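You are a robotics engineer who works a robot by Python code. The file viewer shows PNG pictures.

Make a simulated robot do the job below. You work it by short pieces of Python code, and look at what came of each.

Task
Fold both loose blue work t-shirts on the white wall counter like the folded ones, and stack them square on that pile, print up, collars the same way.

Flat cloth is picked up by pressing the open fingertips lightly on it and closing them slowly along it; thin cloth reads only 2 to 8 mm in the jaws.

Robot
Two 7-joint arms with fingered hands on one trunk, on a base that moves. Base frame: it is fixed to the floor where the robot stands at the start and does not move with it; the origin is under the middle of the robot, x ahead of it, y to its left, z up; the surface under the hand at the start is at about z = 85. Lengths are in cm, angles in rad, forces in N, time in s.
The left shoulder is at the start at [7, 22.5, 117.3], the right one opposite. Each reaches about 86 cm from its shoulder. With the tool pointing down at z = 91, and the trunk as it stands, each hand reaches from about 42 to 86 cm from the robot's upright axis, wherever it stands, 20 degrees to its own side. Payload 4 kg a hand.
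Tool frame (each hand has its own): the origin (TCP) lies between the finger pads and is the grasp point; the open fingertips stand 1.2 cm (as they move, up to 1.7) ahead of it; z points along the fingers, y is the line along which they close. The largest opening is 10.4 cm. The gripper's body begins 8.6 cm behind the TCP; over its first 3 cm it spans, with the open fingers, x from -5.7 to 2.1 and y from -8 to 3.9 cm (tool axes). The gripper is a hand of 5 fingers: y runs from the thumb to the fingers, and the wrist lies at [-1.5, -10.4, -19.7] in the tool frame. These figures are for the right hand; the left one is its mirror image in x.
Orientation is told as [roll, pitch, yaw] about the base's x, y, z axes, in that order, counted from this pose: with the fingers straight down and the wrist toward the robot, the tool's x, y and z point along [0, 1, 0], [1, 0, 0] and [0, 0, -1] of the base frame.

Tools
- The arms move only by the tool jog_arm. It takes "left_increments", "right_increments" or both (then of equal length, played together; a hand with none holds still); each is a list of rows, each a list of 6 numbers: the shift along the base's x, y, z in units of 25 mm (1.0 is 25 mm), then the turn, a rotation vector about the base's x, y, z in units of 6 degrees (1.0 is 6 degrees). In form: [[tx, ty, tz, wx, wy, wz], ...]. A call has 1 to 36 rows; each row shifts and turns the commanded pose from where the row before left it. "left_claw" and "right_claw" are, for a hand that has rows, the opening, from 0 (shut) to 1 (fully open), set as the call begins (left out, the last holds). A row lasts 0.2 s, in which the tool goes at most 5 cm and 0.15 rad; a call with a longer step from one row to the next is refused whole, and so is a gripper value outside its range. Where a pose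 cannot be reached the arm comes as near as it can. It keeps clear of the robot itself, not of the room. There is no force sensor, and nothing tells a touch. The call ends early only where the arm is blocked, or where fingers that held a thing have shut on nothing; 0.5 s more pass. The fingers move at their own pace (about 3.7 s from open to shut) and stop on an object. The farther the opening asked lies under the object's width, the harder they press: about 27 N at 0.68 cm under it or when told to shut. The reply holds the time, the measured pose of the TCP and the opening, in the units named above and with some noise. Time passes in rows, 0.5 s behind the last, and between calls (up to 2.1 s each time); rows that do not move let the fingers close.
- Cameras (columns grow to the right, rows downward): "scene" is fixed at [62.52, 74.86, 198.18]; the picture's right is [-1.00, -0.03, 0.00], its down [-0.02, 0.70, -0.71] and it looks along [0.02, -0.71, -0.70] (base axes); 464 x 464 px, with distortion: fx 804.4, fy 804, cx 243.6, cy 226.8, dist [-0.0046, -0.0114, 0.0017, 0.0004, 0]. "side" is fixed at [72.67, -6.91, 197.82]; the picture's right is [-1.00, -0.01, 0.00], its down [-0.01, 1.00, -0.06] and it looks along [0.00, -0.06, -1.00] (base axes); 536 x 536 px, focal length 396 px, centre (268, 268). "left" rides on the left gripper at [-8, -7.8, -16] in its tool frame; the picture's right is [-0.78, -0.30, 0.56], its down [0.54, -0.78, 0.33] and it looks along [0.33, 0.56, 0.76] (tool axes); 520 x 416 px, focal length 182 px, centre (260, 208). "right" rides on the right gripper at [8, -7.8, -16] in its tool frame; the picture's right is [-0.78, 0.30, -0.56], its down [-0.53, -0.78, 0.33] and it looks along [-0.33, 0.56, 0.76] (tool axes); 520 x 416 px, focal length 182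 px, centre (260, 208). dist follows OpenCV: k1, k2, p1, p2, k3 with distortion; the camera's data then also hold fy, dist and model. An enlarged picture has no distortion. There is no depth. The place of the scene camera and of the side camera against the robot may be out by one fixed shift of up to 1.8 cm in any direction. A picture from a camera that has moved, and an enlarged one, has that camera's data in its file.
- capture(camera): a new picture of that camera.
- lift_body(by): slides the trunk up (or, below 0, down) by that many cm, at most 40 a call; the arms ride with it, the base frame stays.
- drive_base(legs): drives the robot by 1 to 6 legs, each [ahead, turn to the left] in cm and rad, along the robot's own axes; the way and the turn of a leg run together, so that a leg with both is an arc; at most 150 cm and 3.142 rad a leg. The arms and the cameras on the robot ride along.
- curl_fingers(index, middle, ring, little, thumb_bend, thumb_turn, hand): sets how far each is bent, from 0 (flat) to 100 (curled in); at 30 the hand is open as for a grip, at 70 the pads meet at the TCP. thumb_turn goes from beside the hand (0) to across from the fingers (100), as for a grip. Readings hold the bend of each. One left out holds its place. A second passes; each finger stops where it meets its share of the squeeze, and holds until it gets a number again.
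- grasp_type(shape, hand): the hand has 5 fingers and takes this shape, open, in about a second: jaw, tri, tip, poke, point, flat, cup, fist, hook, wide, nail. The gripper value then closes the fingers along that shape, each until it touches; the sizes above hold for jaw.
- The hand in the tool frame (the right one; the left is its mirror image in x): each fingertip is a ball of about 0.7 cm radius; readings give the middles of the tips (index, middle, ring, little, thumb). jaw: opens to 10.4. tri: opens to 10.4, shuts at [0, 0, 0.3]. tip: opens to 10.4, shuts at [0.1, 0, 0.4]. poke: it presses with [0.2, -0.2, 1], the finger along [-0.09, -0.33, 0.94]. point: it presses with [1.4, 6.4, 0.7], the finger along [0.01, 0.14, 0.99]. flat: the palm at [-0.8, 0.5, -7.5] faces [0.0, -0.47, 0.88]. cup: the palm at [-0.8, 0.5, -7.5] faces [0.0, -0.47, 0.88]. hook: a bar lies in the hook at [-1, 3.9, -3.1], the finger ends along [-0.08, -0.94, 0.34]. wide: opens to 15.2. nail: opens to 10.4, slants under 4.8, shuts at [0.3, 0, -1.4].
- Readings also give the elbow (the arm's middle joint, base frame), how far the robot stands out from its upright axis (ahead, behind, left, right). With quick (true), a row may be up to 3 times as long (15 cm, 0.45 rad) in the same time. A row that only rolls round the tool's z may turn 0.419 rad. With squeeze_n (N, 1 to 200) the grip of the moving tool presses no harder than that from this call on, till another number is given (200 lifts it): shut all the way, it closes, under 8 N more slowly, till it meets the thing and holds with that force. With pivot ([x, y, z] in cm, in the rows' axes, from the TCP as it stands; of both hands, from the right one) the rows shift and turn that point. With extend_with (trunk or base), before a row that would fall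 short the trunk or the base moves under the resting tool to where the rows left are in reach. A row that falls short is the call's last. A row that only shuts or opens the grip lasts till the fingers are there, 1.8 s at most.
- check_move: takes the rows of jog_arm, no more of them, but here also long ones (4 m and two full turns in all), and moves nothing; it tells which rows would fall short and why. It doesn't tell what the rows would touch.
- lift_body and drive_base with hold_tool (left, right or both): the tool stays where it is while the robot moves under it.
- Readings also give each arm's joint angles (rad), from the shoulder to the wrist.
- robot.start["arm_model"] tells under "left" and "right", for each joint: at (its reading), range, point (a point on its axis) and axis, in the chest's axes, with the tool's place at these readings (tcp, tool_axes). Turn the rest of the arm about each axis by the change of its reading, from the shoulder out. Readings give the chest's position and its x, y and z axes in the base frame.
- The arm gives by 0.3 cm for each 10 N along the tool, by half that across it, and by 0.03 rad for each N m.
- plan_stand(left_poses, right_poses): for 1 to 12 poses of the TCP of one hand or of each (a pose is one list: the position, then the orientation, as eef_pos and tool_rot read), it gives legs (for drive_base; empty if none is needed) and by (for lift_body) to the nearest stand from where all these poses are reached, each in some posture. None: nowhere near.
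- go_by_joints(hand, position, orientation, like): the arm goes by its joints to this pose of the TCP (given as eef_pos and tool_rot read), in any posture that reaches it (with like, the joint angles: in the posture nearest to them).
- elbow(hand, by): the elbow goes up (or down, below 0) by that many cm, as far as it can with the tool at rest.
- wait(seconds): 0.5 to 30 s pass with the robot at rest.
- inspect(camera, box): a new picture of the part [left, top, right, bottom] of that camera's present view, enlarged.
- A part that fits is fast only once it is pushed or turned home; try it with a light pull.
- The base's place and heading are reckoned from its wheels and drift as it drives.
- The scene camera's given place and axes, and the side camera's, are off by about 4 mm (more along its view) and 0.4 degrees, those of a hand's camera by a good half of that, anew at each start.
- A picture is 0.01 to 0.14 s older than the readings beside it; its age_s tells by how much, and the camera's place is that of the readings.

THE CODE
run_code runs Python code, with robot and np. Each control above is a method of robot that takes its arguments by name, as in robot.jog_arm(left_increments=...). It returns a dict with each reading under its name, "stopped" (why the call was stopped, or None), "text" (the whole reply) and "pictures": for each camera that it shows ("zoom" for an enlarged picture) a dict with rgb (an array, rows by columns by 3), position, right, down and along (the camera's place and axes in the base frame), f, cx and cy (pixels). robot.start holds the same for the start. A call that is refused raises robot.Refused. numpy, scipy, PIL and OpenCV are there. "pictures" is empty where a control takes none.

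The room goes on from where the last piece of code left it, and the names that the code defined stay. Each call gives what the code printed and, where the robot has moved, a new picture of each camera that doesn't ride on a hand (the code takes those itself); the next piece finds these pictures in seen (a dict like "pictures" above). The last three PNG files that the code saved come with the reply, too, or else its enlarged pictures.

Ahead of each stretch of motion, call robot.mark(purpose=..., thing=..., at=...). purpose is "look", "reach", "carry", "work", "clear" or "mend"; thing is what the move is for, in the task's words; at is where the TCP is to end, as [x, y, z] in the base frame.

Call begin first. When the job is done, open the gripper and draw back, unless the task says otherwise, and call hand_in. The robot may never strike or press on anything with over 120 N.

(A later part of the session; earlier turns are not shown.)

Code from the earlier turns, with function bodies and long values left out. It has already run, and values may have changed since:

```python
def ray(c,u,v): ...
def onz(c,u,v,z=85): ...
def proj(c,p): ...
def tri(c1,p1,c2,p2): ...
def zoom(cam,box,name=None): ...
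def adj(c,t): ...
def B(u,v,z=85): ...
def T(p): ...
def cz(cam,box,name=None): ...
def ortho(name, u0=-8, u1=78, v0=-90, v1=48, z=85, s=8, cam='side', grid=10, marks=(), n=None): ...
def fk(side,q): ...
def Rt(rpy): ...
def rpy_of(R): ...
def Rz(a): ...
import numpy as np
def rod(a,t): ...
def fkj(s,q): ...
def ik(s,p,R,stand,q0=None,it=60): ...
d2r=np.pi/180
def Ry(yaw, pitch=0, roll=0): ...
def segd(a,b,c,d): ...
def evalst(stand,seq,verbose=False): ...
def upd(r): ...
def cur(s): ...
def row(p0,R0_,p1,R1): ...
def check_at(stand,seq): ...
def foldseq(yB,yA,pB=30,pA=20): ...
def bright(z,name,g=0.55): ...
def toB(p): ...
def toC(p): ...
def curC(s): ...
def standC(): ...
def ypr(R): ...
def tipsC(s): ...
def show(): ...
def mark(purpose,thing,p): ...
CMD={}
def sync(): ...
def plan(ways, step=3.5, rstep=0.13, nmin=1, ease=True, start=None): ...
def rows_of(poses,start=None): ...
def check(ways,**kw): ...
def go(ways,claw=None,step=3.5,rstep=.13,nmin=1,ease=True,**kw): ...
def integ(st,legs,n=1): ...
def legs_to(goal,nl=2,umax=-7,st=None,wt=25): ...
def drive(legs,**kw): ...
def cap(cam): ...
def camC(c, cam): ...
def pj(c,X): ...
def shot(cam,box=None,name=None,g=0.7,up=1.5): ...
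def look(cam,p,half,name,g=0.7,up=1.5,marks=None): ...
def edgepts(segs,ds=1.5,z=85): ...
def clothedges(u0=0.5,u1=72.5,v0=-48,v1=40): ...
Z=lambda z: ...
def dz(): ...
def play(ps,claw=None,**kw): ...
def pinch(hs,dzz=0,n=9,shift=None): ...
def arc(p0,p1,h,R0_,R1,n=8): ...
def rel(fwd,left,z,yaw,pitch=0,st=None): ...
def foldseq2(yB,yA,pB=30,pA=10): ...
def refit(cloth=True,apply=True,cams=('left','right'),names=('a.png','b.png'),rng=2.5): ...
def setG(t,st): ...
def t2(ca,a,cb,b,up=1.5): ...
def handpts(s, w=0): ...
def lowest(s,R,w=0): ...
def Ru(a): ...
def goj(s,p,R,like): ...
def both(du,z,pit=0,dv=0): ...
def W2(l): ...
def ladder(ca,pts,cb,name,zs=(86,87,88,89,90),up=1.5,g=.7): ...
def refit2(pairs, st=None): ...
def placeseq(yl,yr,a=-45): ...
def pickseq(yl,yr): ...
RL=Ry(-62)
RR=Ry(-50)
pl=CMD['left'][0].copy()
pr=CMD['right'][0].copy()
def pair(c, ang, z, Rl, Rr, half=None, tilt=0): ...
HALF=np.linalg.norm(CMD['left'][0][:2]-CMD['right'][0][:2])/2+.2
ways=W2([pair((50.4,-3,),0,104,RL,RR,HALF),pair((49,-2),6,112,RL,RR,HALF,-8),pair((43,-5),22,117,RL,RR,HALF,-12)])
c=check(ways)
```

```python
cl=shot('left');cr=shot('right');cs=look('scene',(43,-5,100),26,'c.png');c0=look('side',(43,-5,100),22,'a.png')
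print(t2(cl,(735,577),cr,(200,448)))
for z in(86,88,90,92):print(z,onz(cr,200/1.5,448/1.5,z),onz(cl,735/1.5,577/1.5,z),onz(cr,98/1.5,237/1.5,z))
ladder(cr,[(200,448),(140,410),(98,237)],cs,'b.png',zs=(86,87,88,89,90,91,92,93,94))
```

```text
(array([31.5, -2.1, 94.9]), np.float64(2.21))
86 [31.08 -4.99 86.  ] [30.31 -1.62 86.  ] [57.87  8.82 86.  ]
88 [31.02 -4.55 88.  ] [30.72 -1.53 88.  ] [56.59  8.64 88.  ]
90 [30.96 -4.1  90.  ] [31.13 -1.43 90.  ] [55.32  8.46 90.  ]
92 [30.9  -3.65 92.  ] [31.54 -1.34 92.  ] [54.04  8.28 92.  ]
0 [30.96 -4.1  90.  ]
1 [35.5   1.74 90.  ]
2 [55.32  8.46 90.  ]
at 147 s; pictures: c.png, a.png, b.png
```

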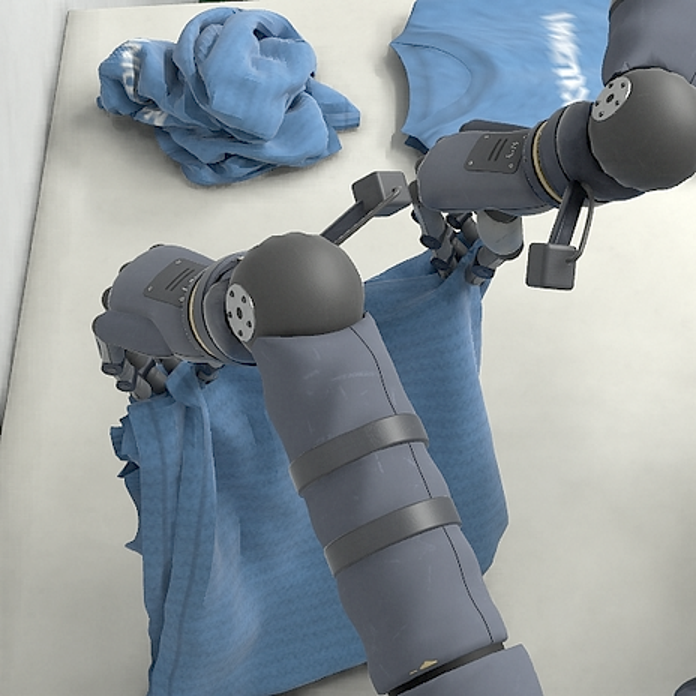

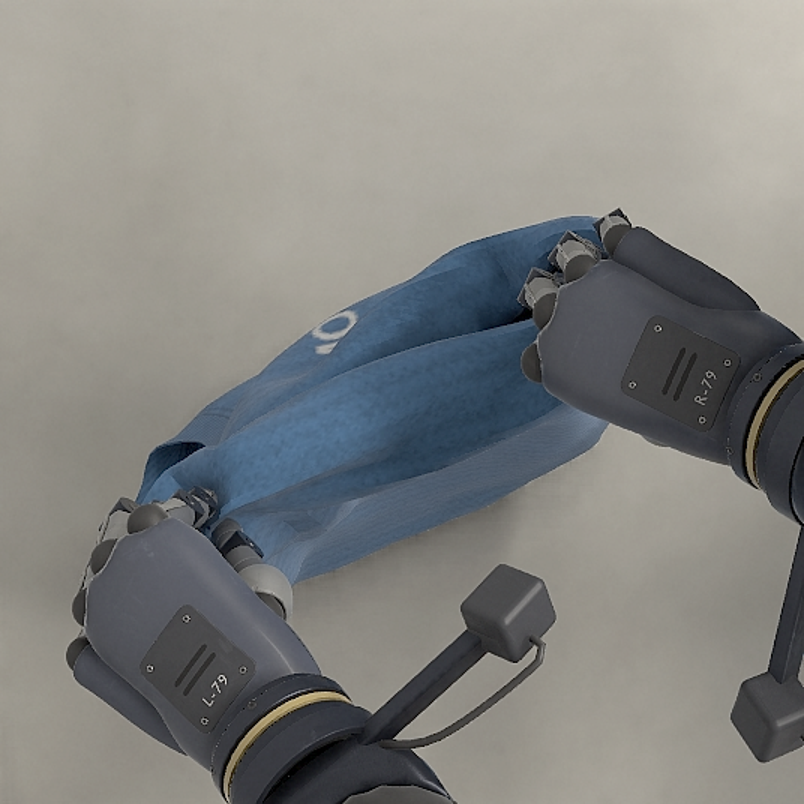

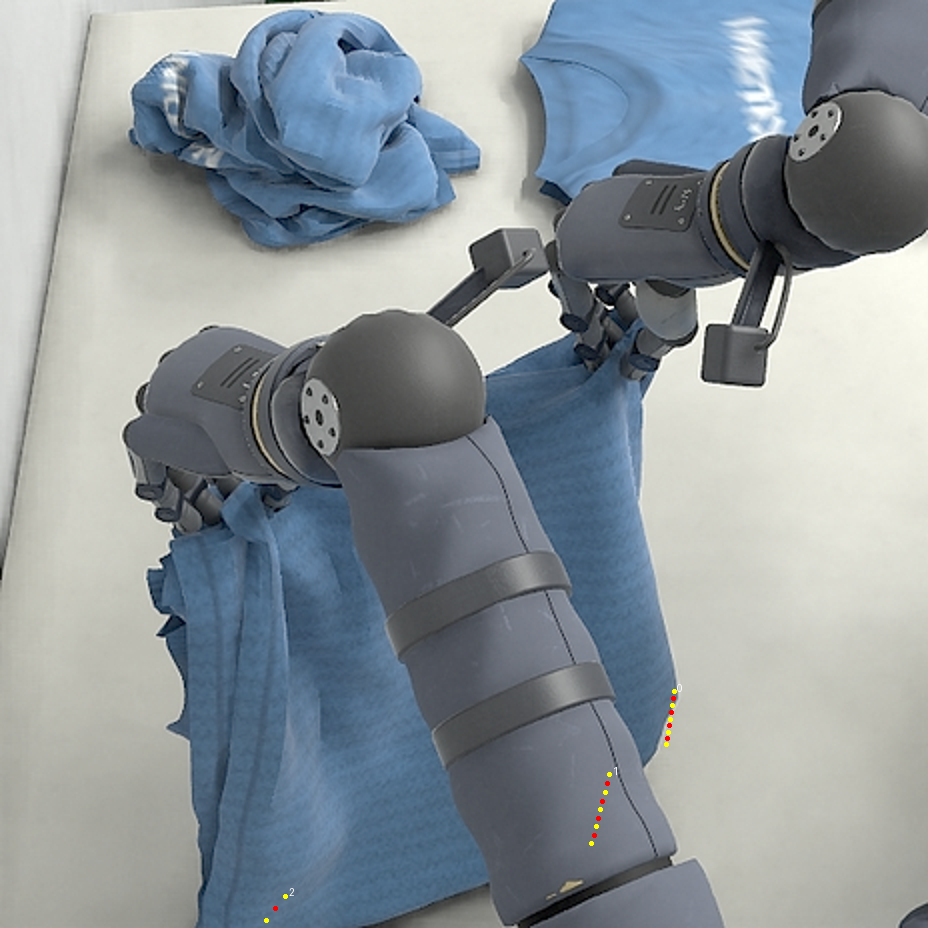

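```python
show()
cs=look('scene',(43,-5,100),26,'c.png')
a=CMD['left'][0];b=CMD['right'][0];dd=(a-b)[:2]/np.linalg.norm((a-b)[:2]);nn=np.array([-dd[1],dd[0],0])
for px in((275,690),(380,660),(488,570),(508,520)):
    o,d=ray(cs,px[0]/1.5,px[1]/1.5)
    print(px,[np.round(o+d*(((a+off*nn)-o)@nn)/(d@nn),1) for off in(0,3,5)])
```

```text
t 145.5 stopped None stand [-11.21   0.81 -17.71 117.28]
  left [ 52.08  -1.37 116.98] [-39.43  10.71  -5.9 ] w 0.0 q [1.686, 0.852, -1.201, 1.689, 1.4, -1.23, 0.517]
  right [ 34.    -8.76 116.94] [-27.34   9.11  -7.68] w 0.0 q [2.246, 0.068, -1.644, 1.766, -1.67, 1.735, -1.4]
(275, 690) [array([50.5, -2. , 73.4]), array([49.9,  1. , 78.6]), array([49.6,  3.1, 82.1])]
(380, 660) [array([41.6, -5.6, 70.8]), array([41.4, -2.4, 76.2]), array([41.3, -0.3, 79.8])]
(488, 570) [array([31.7, -9.6, 77.5]), array([32. , -6.2, 82.6]), array([32.2, -4. , 86. ])]
(508, 520) [array([ 29.9, -10.3,  83.7]), array([30.3, -6.9, 88.6]), array([30.5, -4.7, 91.8])]
at 147 s; pictures: c.png
```

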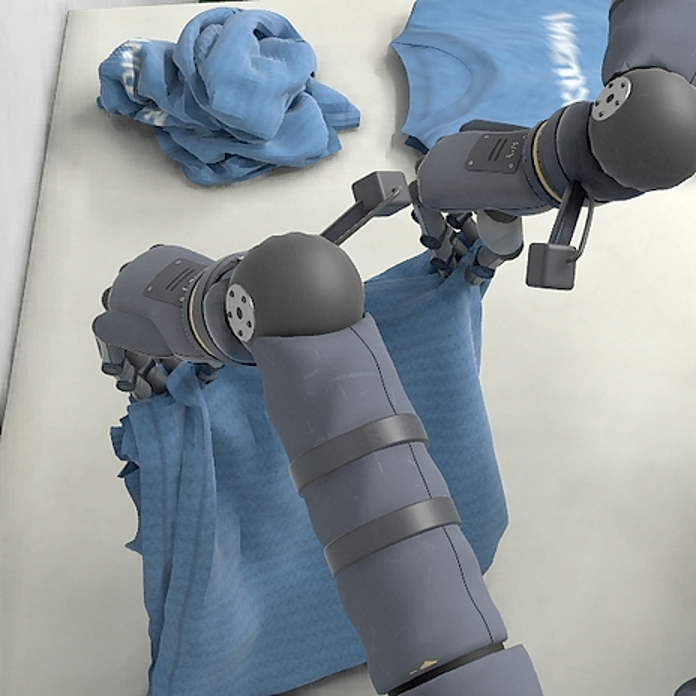

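```python
c0=look('side',(43,-5,100),22,'a.png');cs=look('scene',(43,0,92),22,None)
ladder(c0,[(300,582),(400,545),(500,498),(590,450)],cs,'b.png',zs=(85,86,87,88,89,90,91,92,93,94))
cr=look('right',(42,2,92),22,None)
ladder(c0,[(300,582),(400,545),(500,498),(590,450)],cr,'c.png',zs=(85,86,87,88,89,90,91,92,93,94))
```

```text
0 [50.47  5.63 90.  ]
1 [44.29  4.01 90.  ]
2 [38.04  1.79 90.  ]
3 [32.36 -0.55 90.  ]
0 [50.47  5.63 90.  ]
1 [44.29  4.01 90.  ]
2 [38.04  1.79 90.  ]
3 [32.36 -0.55 90.  ]
at 147 s; pictures: a.png, b.png, c.png
```

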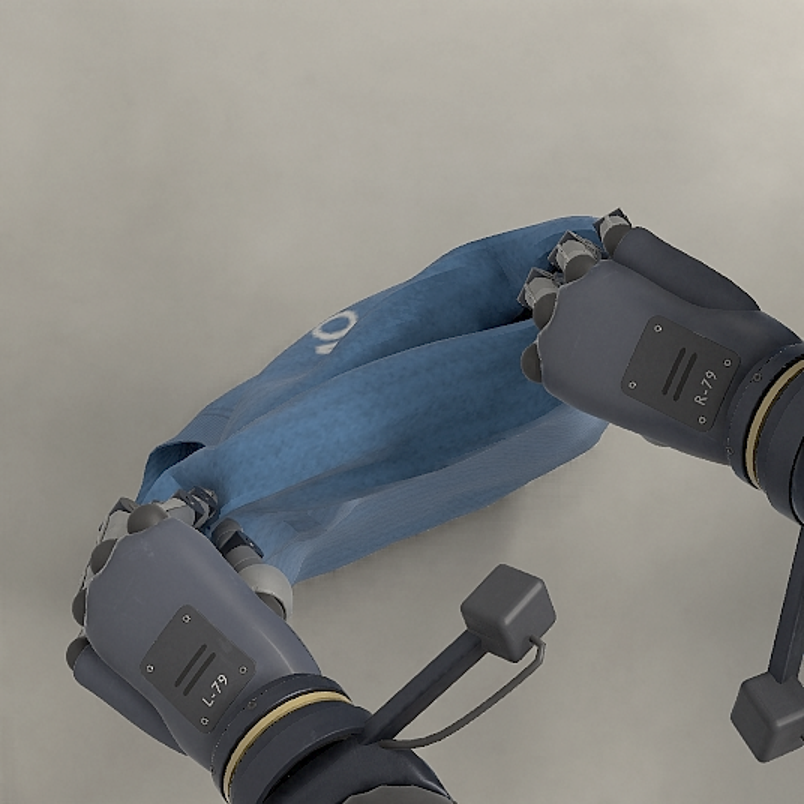

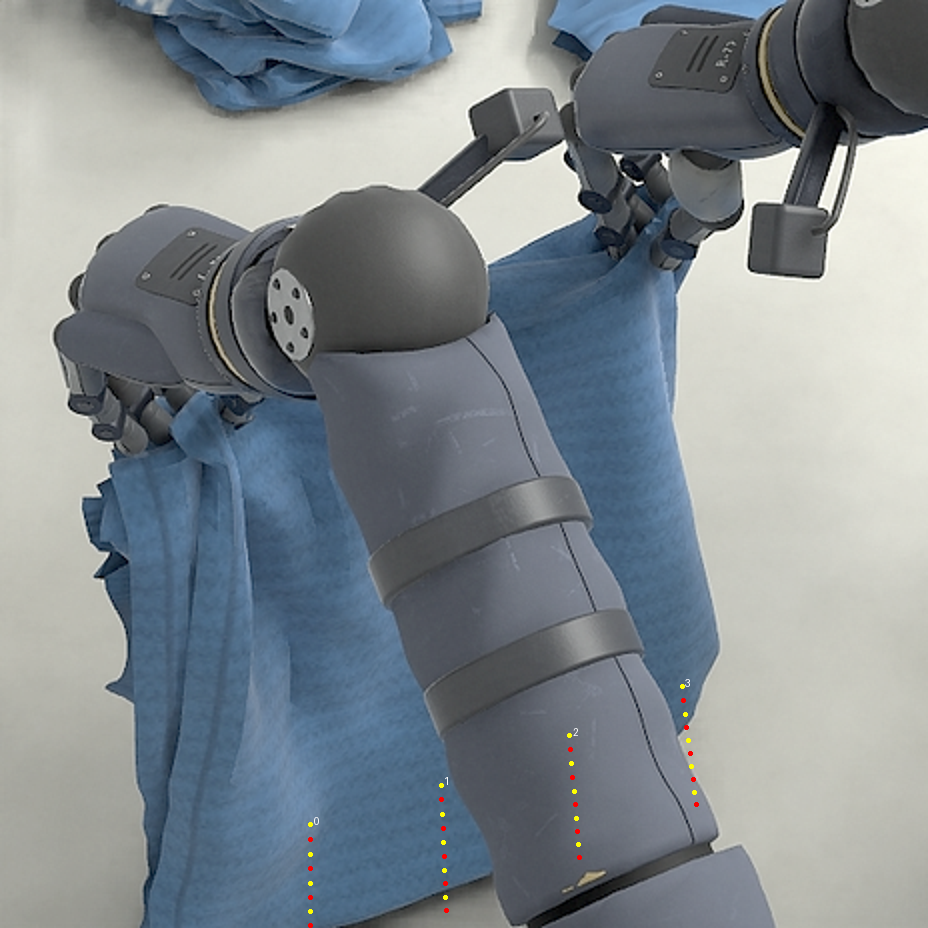

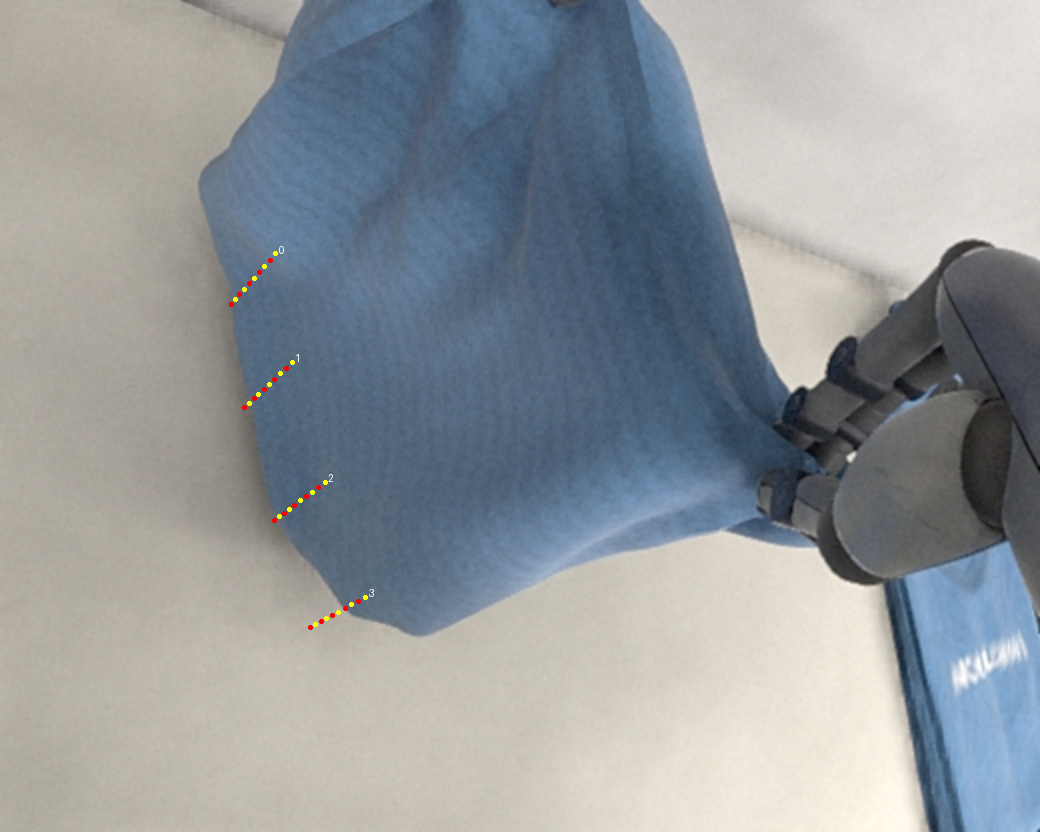

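```python
show()
mark('carry','folded first t-shirt',(6.5,-54,91))
r=upd(robot.lift_body(by=9));sync();show()
look('scene',(43,-2,104),26,'c.png');look('side',(43,-5,100),22,'a.png');shot('right',None,'b.png');
```

```text
t 145.5 stopped None stand [-11.21   0.81 -17.71 117.28]
  left [ 52.08  -1.37 116.98] [-39.43  10.71  -5.9 ] w 0.0 q [1.686, 0.852, -1.201, 1.689, 1.4, -1.23, 0.517]
  right [ 34.    -8.76 116.94] [-27.34   9.11  -7.68] w 0.0 q [2.246, 0.068, -1.644, 1.766, -1.67, 1.735, -1.4]
t 148.5 stopped None stand [-11.21   0.81 -17.71 126.32]
  left [ 52.11  -1.4  125.9 ] [-39.54  10.6   -5.9 ] w 0.0 q [1.698, 0.853, -1.22, 1.688, 1.408, -1.22, 0.517]
  right [ 34.05  -8.7  125.78] [-27.34   9.    -7.79] w 0.0 q [2.243, 0.065, -1.646, 1.766, -1.67, 1.735, -1.396]
at 149 s; pictures: scene, side, c.png, a.png, b.png
```

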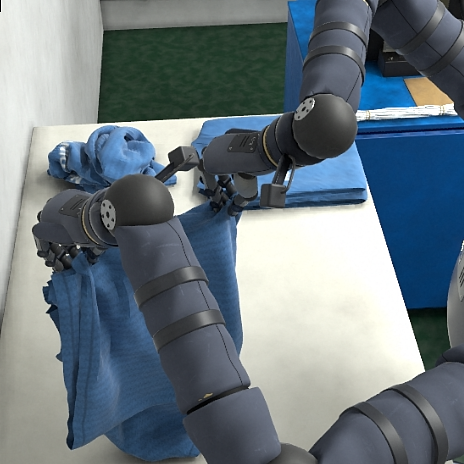

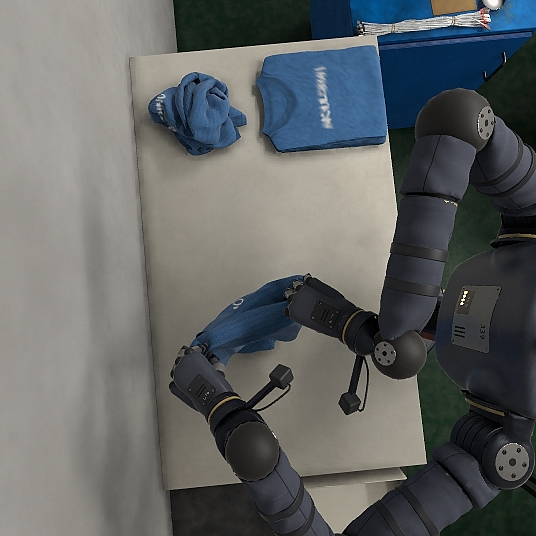

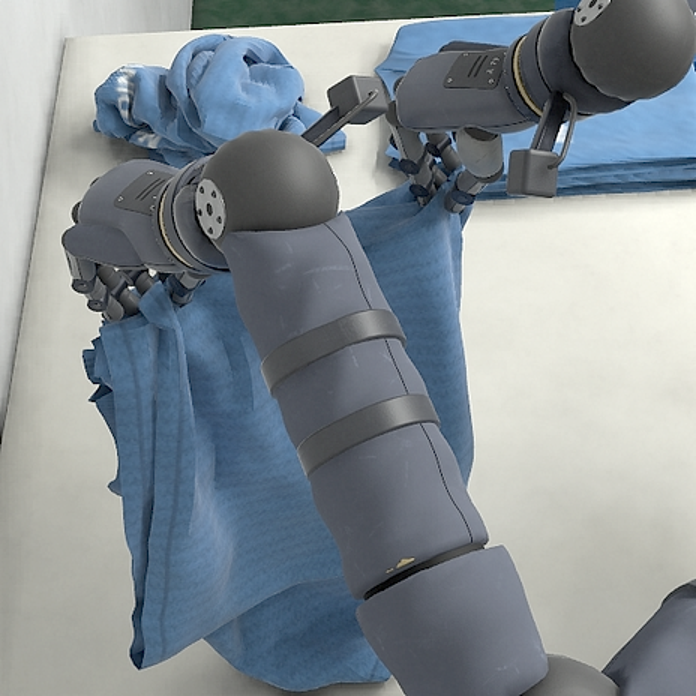

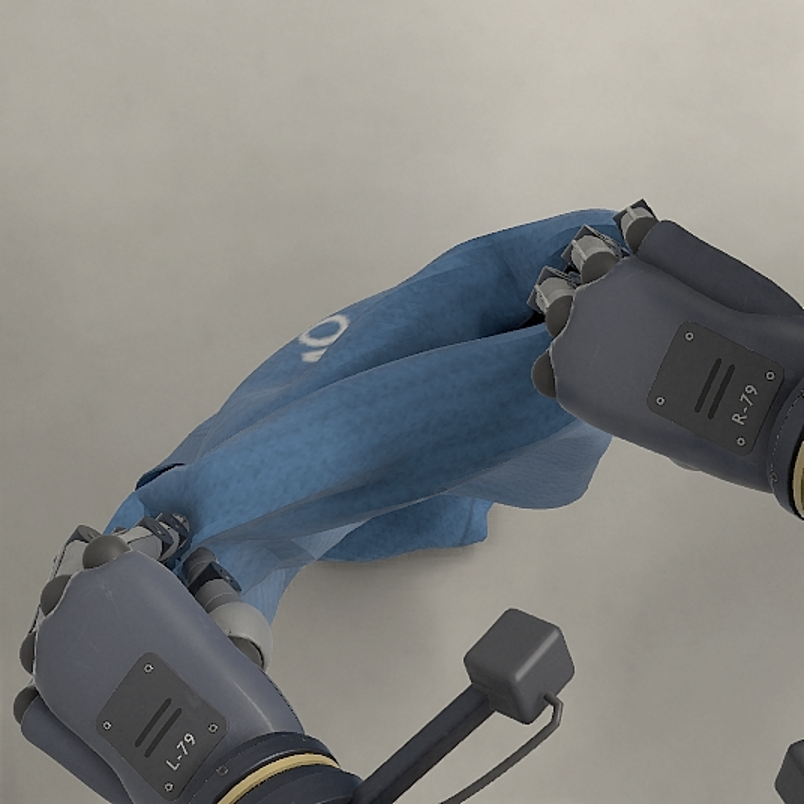

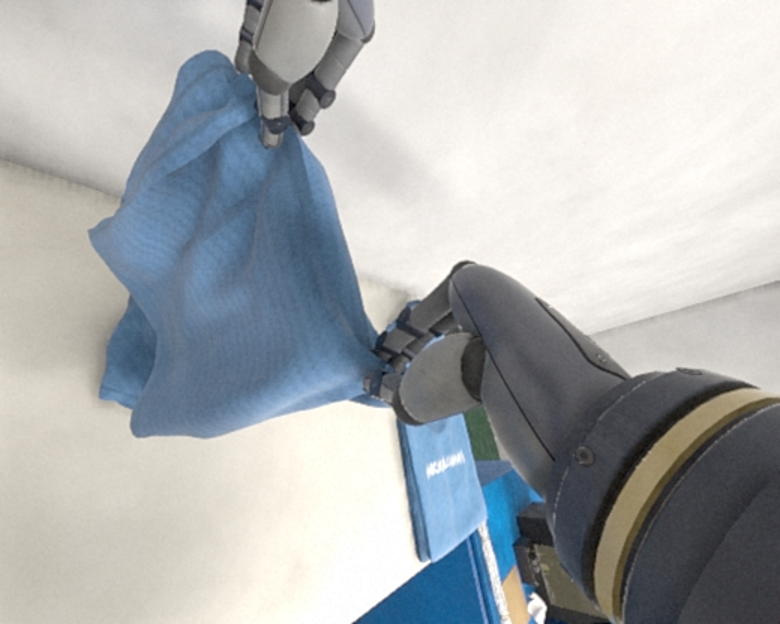

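```python
def zseq(yl=-62,yr=-50):
    L=lambda v,z,a:{'left':((26.3,v,z),Ru(a)@Ry(yl)),'right':((6.8,v,z),Ru(a)@Ry(yr))}
    return [L(-58,136,-15),L(-70,124,-12),L(-82,113,-10),L(-68,103,-28),L(-55,91.5,-45),L(-49,94,-45)]
for g in((-11,-8,-75,135),(-11,-10,-75,130),(-12,-12,-72,135),(-12,-12,-72,126),(-11,-12,-78,135)):
    g_=(g[0],g[1],g[2]*d2r,g[3]);sq=zseq();print(g,np.round(evalst(g_,sq),1),check_at(g_,sq)[:260].replace('\n',' '))
```

```text
(-11, -8, -75, 135) [3.9 0.  0.  0. ] right hand would fall short: row 5, 6 (row 5: joint 3, 5 at its end (1 is at the shoulder); short by 10.9 cm and 0.192 rad; another posture of the arm reaches the last pose; with extend_with the robot looks for a place from which the rows are in reach)
(-11, -10, -75, 130) [ 2.1 18.7 23.4 58.7] right hand would fall short: row 5 (row 5: joint 3, 5 at its end (1 is at the shoulder); short by 3.3 cm and 0.052 rad; another posture of the arm reaches the last pose; with extend_with the robot looks for a place from which the rows are in reach)
(-12, -12, -72, 135) [3.3 0.  0.  0. ] right hand would fall short: row 5, 6 (row 5: joint 3, 5 at its end (1 is at the shoulder); short by 7.6 cm and 0.122 rad; another posture of the arm reaches the last pose; with extend_with the robot looks for a place from which the rows are in reach)
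(-12, -12, -72, 126) [ 0.3 19.2 21.3 58.4] every row is in reach
(-11, -12, -78, 135) [3.9 0.  0.  0. ] right hand would fall short: row 5, 6 (row 5: joint 3, 5 at its end (1 is at the shoulder); short by 7.6 cm and 0.14 rad; another posture of the arm reaches the last pose; with extend_with the robot looks for a place from which the rows are in reach)
at 149 s; pictures: scene, side
```

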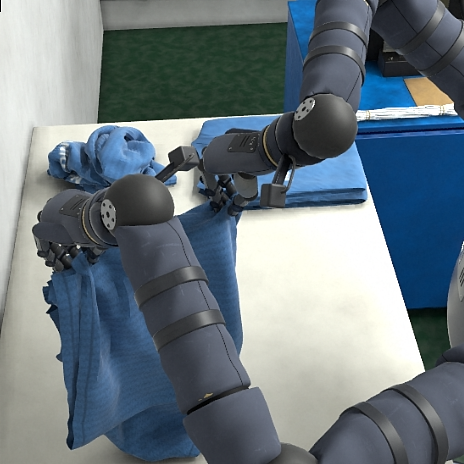

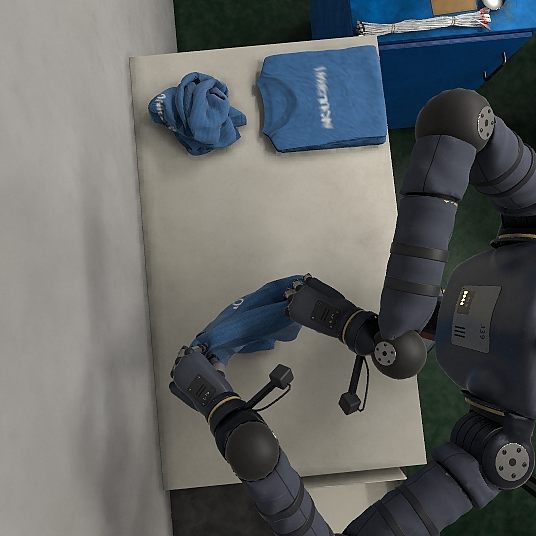

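```python
ways=W2([pair((42.5,-6),24,136,RL,RR,HALF,-15)])
c=check(ways);print(c)
goal=(-11,-11,-73*d2r,126.3)
for nl in(2,3):
    l=legs_to(goal,nl,umax=-10);print(l,integ(standC(),l))
if 'every' in c:
    go(ways,step=2.2);show()
    look('scene',(43,-2,110),28,'c.png');shot('right',None,'b.png');
```

```text
every row is in reach
[[-10.34, -0.704], [19.86, -0.261]] [[-19.2    7.03  -1.01]
 [-11.   -11.    -1.27]]
[[-7.78, -0.396], [4.38, -0.463], [12.85, -0.106]] [[-17.97   4.56  -0.71]
 [-15.4    1.06  -1.17]
 [-11.   -11.    -1.27]]
t 151.1 stopped None stand [-11.21   0.81 -17.71 126.37]
  left [ 51.33  -2.01 136.11] [-37.31  13.12  -7.22] w 0.0 q [1.859, 0.754, -1.145, 1.545, 1.461, -1.367, 0.525]
  right [ 33.51 -10.01 136.17] [-25.1  11.4  -9.8] w 0.0 q [2.424, 0.096, -1.604, 1.609, -1.569, 1.768, -1.649]
at 152 s; pictures: scene, side, c.png, b.png
```

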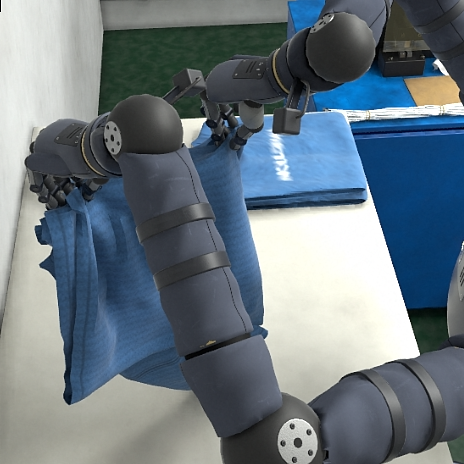

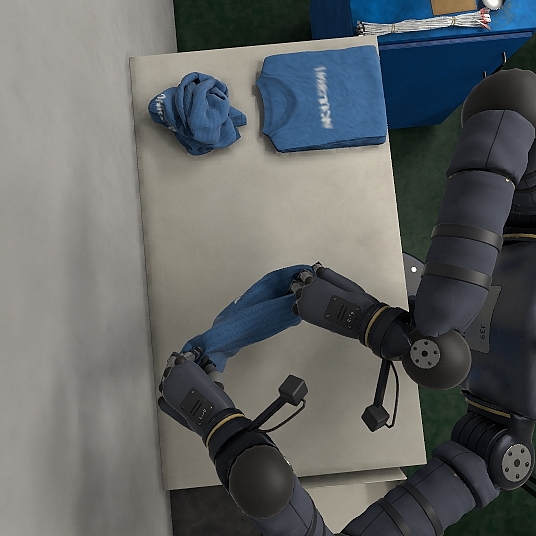

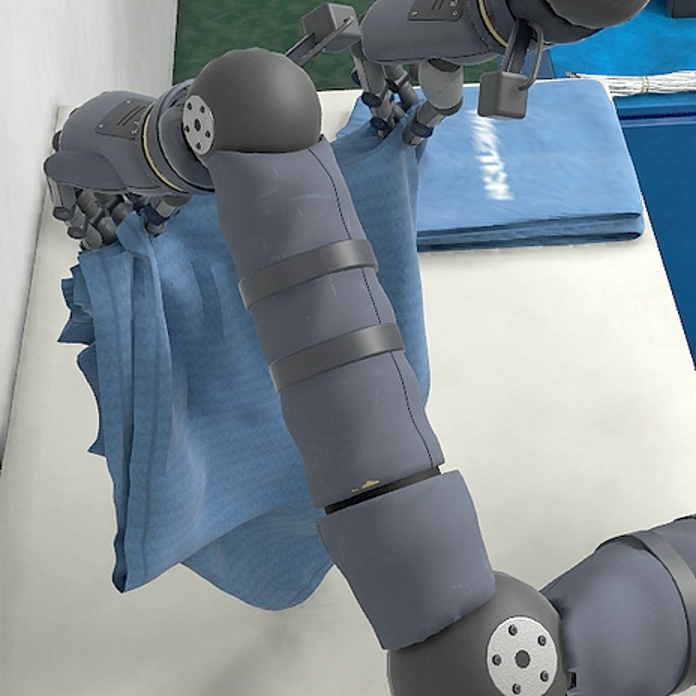

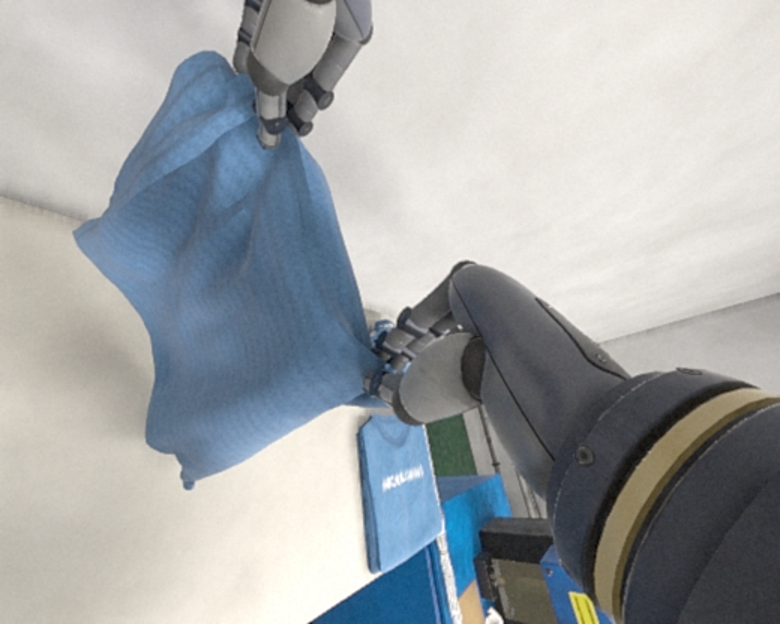

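```python
l=legs_to(goal,2,umax=-10)
drive(l);show()
refit(cloth=False,apply=False)
look('scene',(16,-58,115),30,'c.png',marks=np.vstack([tipsC('left'),tipsC('right')]));
```

```text
t 157.8 stopped None stand [-11.44 -10.97 -73.46 126.37]
  left [ 21.67 -64.32 136.08] [-92.94  13.12  -7.1 ] w 0.0 q [1.857, 0.754, -1.145, 1.545, 1.459, -1.368, 0.525]
  right [  5.06 -54.12 136.12] [-80.62  11.57  -9.68] w 0.0 q [2.424, 0.098, -1.604, 1.613, -1.571, 1.765, -1.648]
refit n 17 left 4 n_u 11 n_v 6 shift [ 0.02 -0.54] deg -0.08 med res 0.02
at 160 s; pictures: scene, side, a.png, b.png, c.png
```

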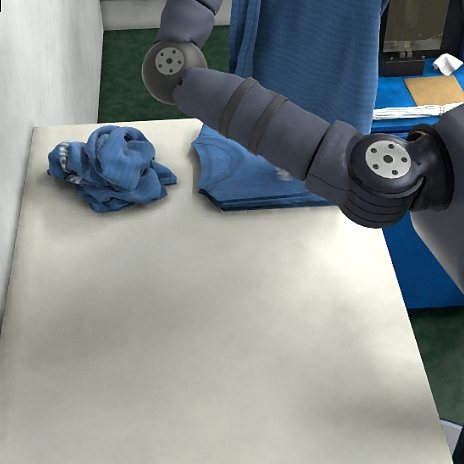

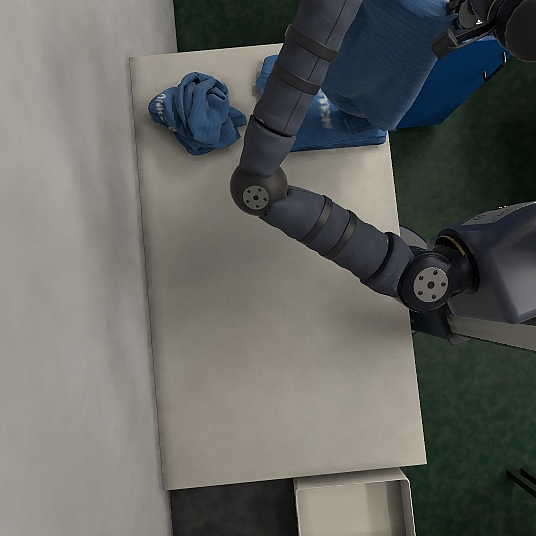

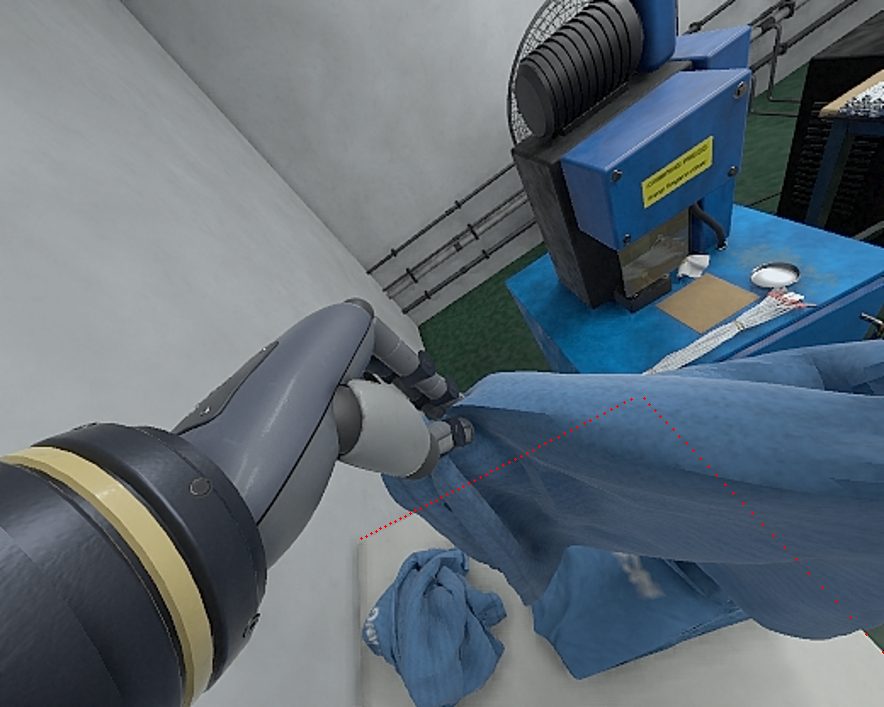

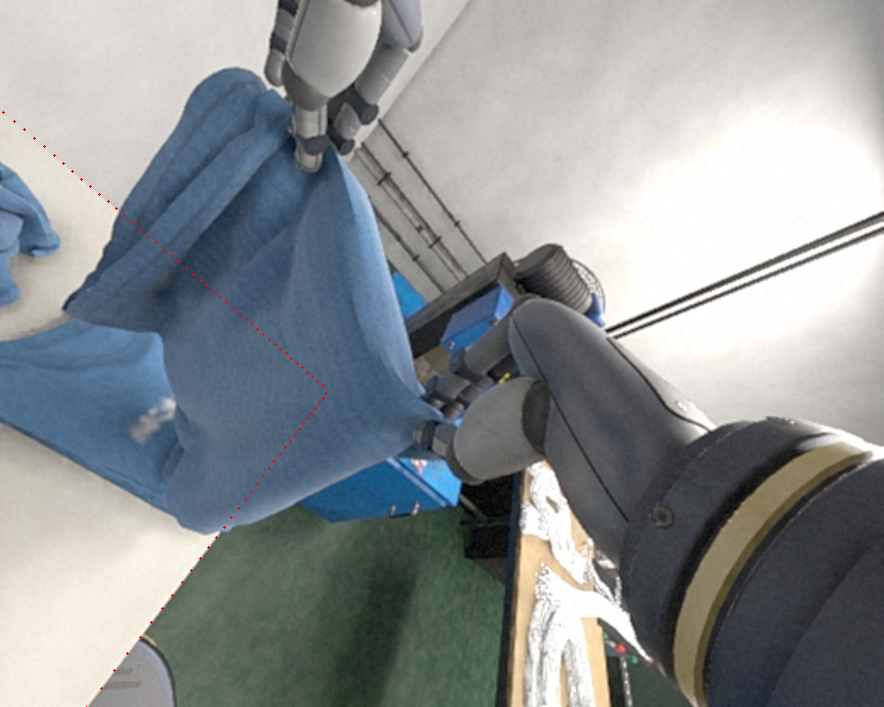

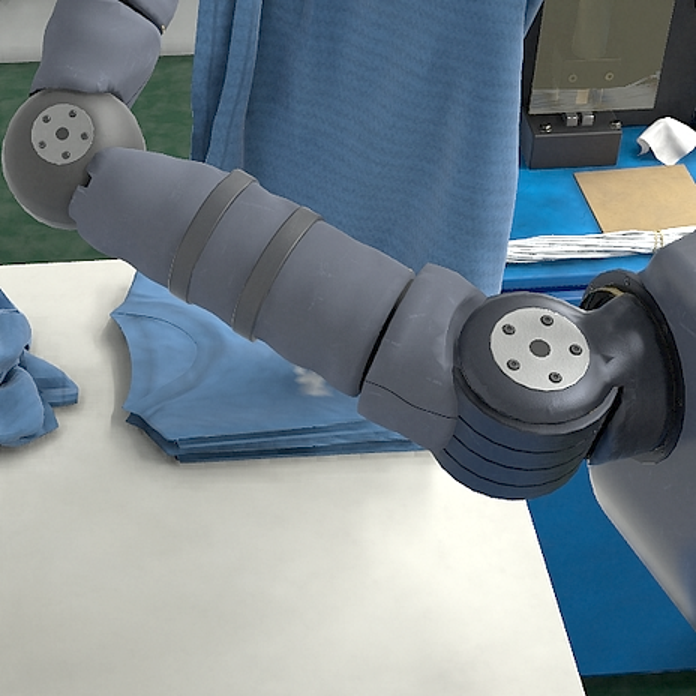

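```python
setG(np.array([0,-.5,0]),np.array(standC()[:2]))
ways=W2([pair((16.5,-59),0,135,RL,RR,HALF,-15)])
c=check(ways);print(c)
if 'every' in c:
    go(ways,step=1.5,rstep=.06);show()
    c0=look('side',(16,-59,100),24,'a.png');cl=shot('left',None,'b.png');cs=look('scene',(16,-59,100),24,'c.png')
```

```text
every row is in reach
t 163.3 stopped None stand [-11.45 -11.46 -73.46 126.37]
  left [ 26.32 -59.01 134.96] [-61.26  13.41  -6.99] w 0.0 q [1.937, 0.866, -1.216, 1.831, 1.197, -1.656, 1.108]
  right [  6.81 -59.01 135.03] [-49.05  11.57  -9.91] w 0.0 q [2.253, 0.3, -1.534, 1.696, -1.696, 1.395, -2.138]
at 164 s; pictures: scene, side, a.png, b.png, c.png
```

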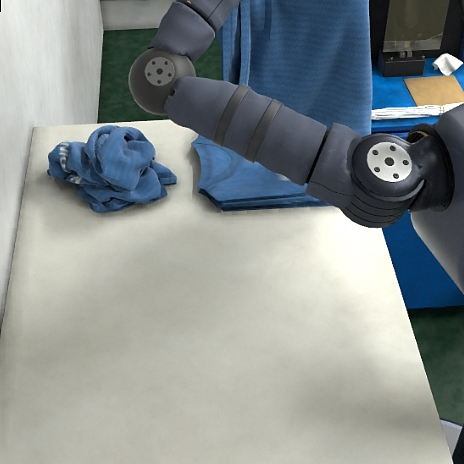

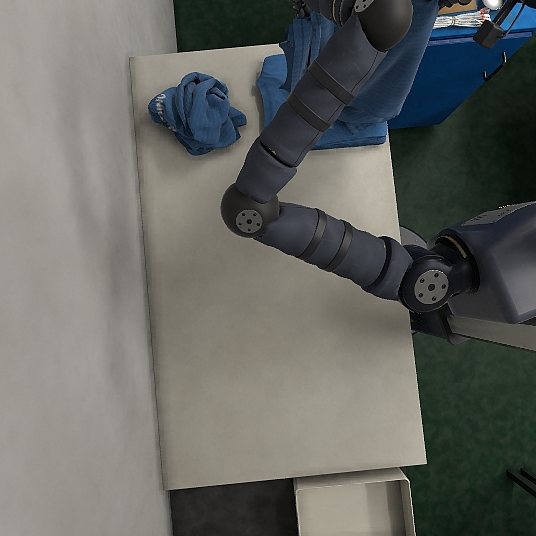

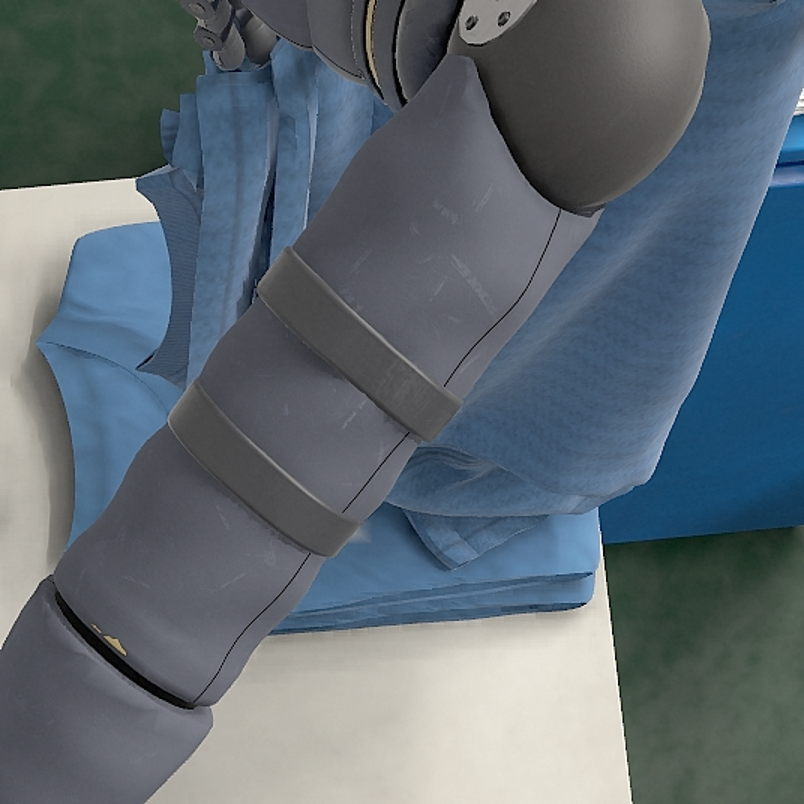

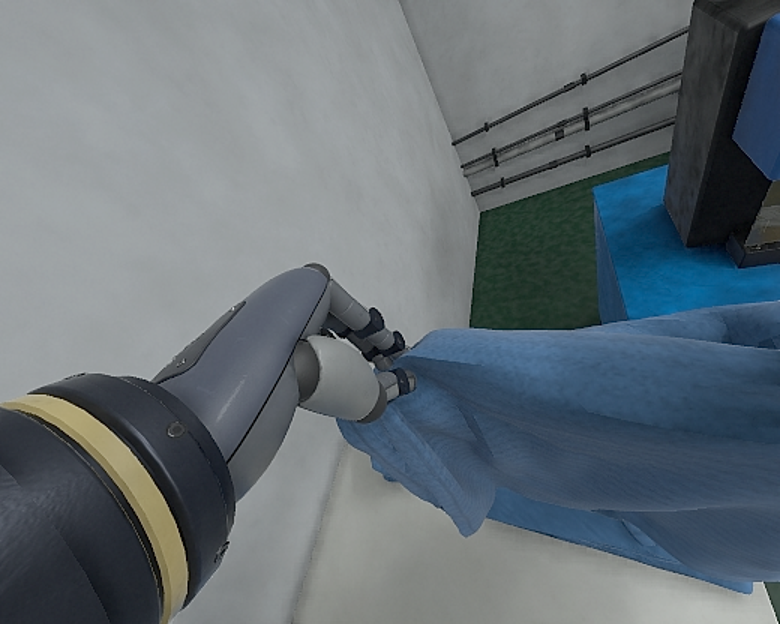

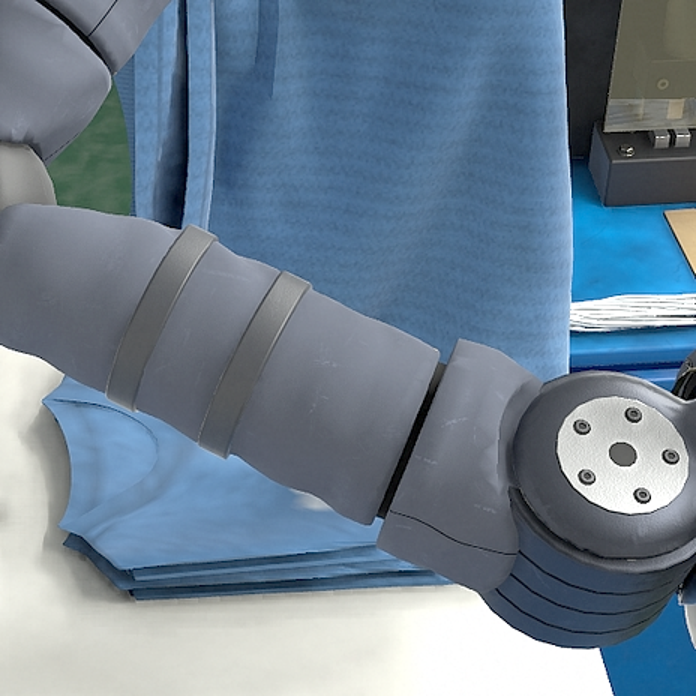

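```python
print(onz(c0,452/1.5,567/1.5,88))
ways=W2([pair((16.5,-63,),0,133,RL,RR,HALF,-14),pair((16.5,-73),0,123.5,RL,RR,HALF,-12),pair((16.5,-83),0,113.5,RL,RR,HALF,-10)])
c=check(ways);print(c)
if 'every' in c:
    mark('carry','folded first t-shirt',(6.8,-56,92))
    go(ways,step=1.8);show()
    c0=look('side',(16,-68,92),24,'a.png');cl=shot('right',None,'b.png');cs=look('scene',(16,-68,92),24,'c.png')
```

```text
[ 11.15 -53.38  88.  ]
every row is in reach
t 169.1 stopped None stand [-11.45 -11.46 -73.46 126.39]
  left [ 26.27 -82.93 113.44] [-61.72   9.    -4.7 ] w 0.0 q [1.599, 0.346, -1.45, 0.944, 0.956, -1.094, 0.93]
  right [  6.86 -83.01 113.51] [-49.63   7.79  -6.7 ] w 0.0 q [1.744, 0.255, -1.716, 1.098, -1.861, 0.906, -2.59]
at 170 s; pictures: scene, side, a.png, b.png, c.png
```

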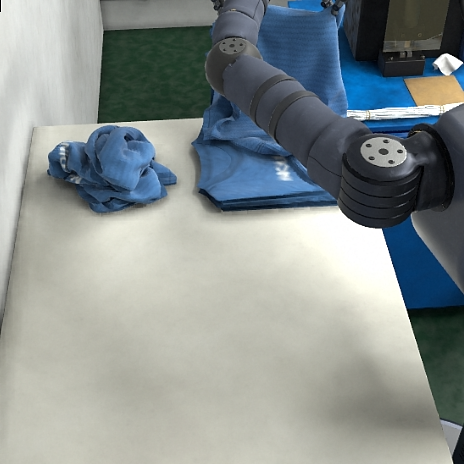

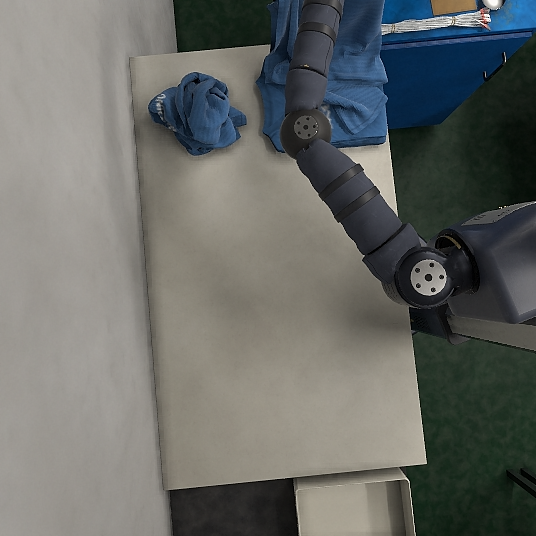

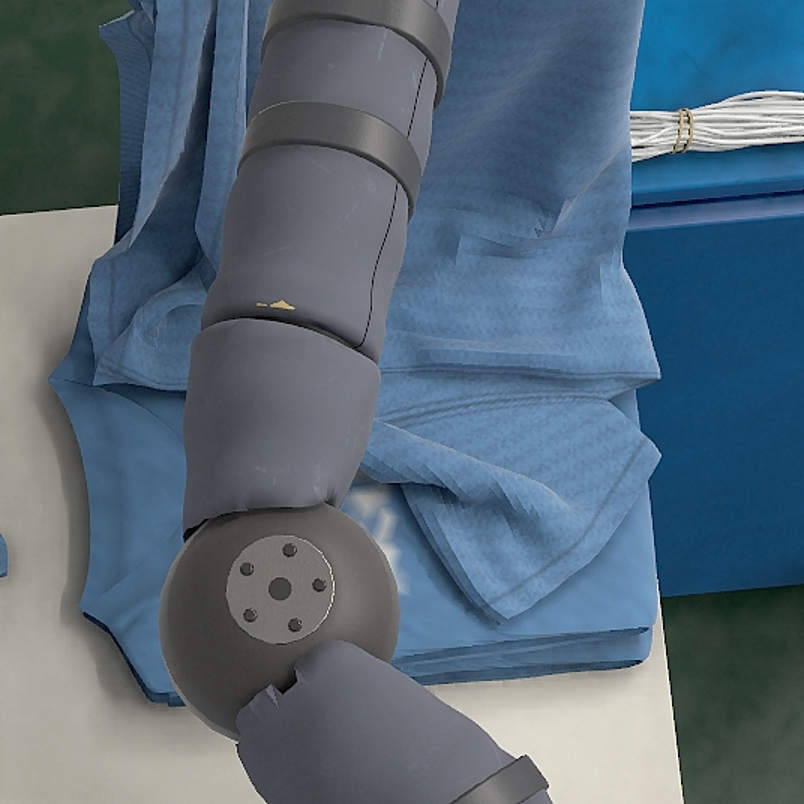

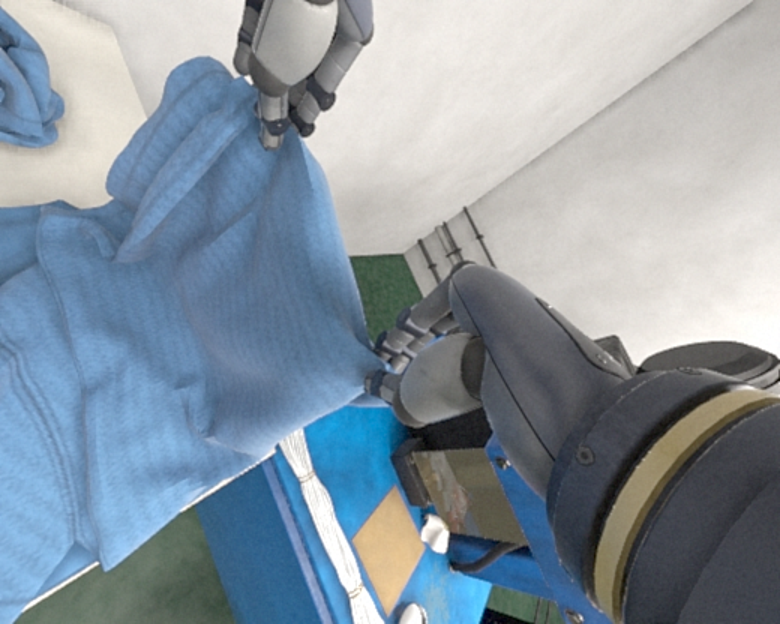

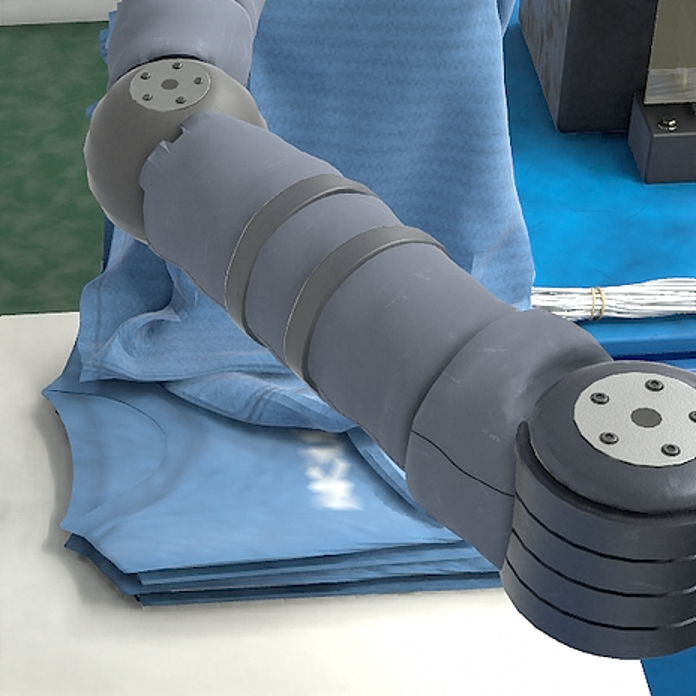

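```python
for px in((95,385),(660,378),(660,452),(505,622)):print(onz(c0,px[0]/1.5,px[1]/1.5,88.5))
for a in(-45,-55):print(a,lowest('left',Ru(a)@RL,3),lowest('right',Ru(a)@RR,3))
for a in(-52,-45,-38):
    ways=W2([pair((16.7,-79,),0,109,RL,RR,HALF,-16),pair((16.9,-69),0,101.5,RL,RR,HALF,a*.65),pair((17,-61),0,95.5,RL,RR,HALF,a*.9),pair((17,-57.5),0,93,RL,RR,HALF,a)])
    c=check(ways);print(a,c[:250])
    if 'every' in c:
        go(ways,step=1.8);show()
        ortho('a.png',-6,46,-90,-40,z=90,s=15,grid=5);cl=shot('right',None,'b.png');cs=look('scene',(16,-64,90),24,'c.png');break
```

```text
[ 34.43 -70.4   88.5 ]
[ -0.37 -67.57  88.5 ]
[  0.16 -62.89  88.5 ]
[ 10.83 -53.14  88.5 ]
-45 (np.float64(-2.32), 4) (np.float64(-2.13), 4)
-55 (np.float64(-2.5), 4) (np.float64(-2.28), 4)
-52 every row is in reach
t 174.7 stopped None stand [-11.45 -11.46 -73.46 126.36]
  left [ 26.79 -57.44  93.06] [-49.11  44.12 -31.  ] w 0.0 q [0.702, 1.033, -1.536, 1.958, -0.883, -1.114, 2.421]
  right [  7.41 -57.4   93.15] [-36.74  36.78 -39.48] w 0.0 q [1.607, -0.337, -2.564, 1.819, -2.85, 1.792, -1.026]
at 175 s; pictures: scene, side, a.png, b.png, c.png
```

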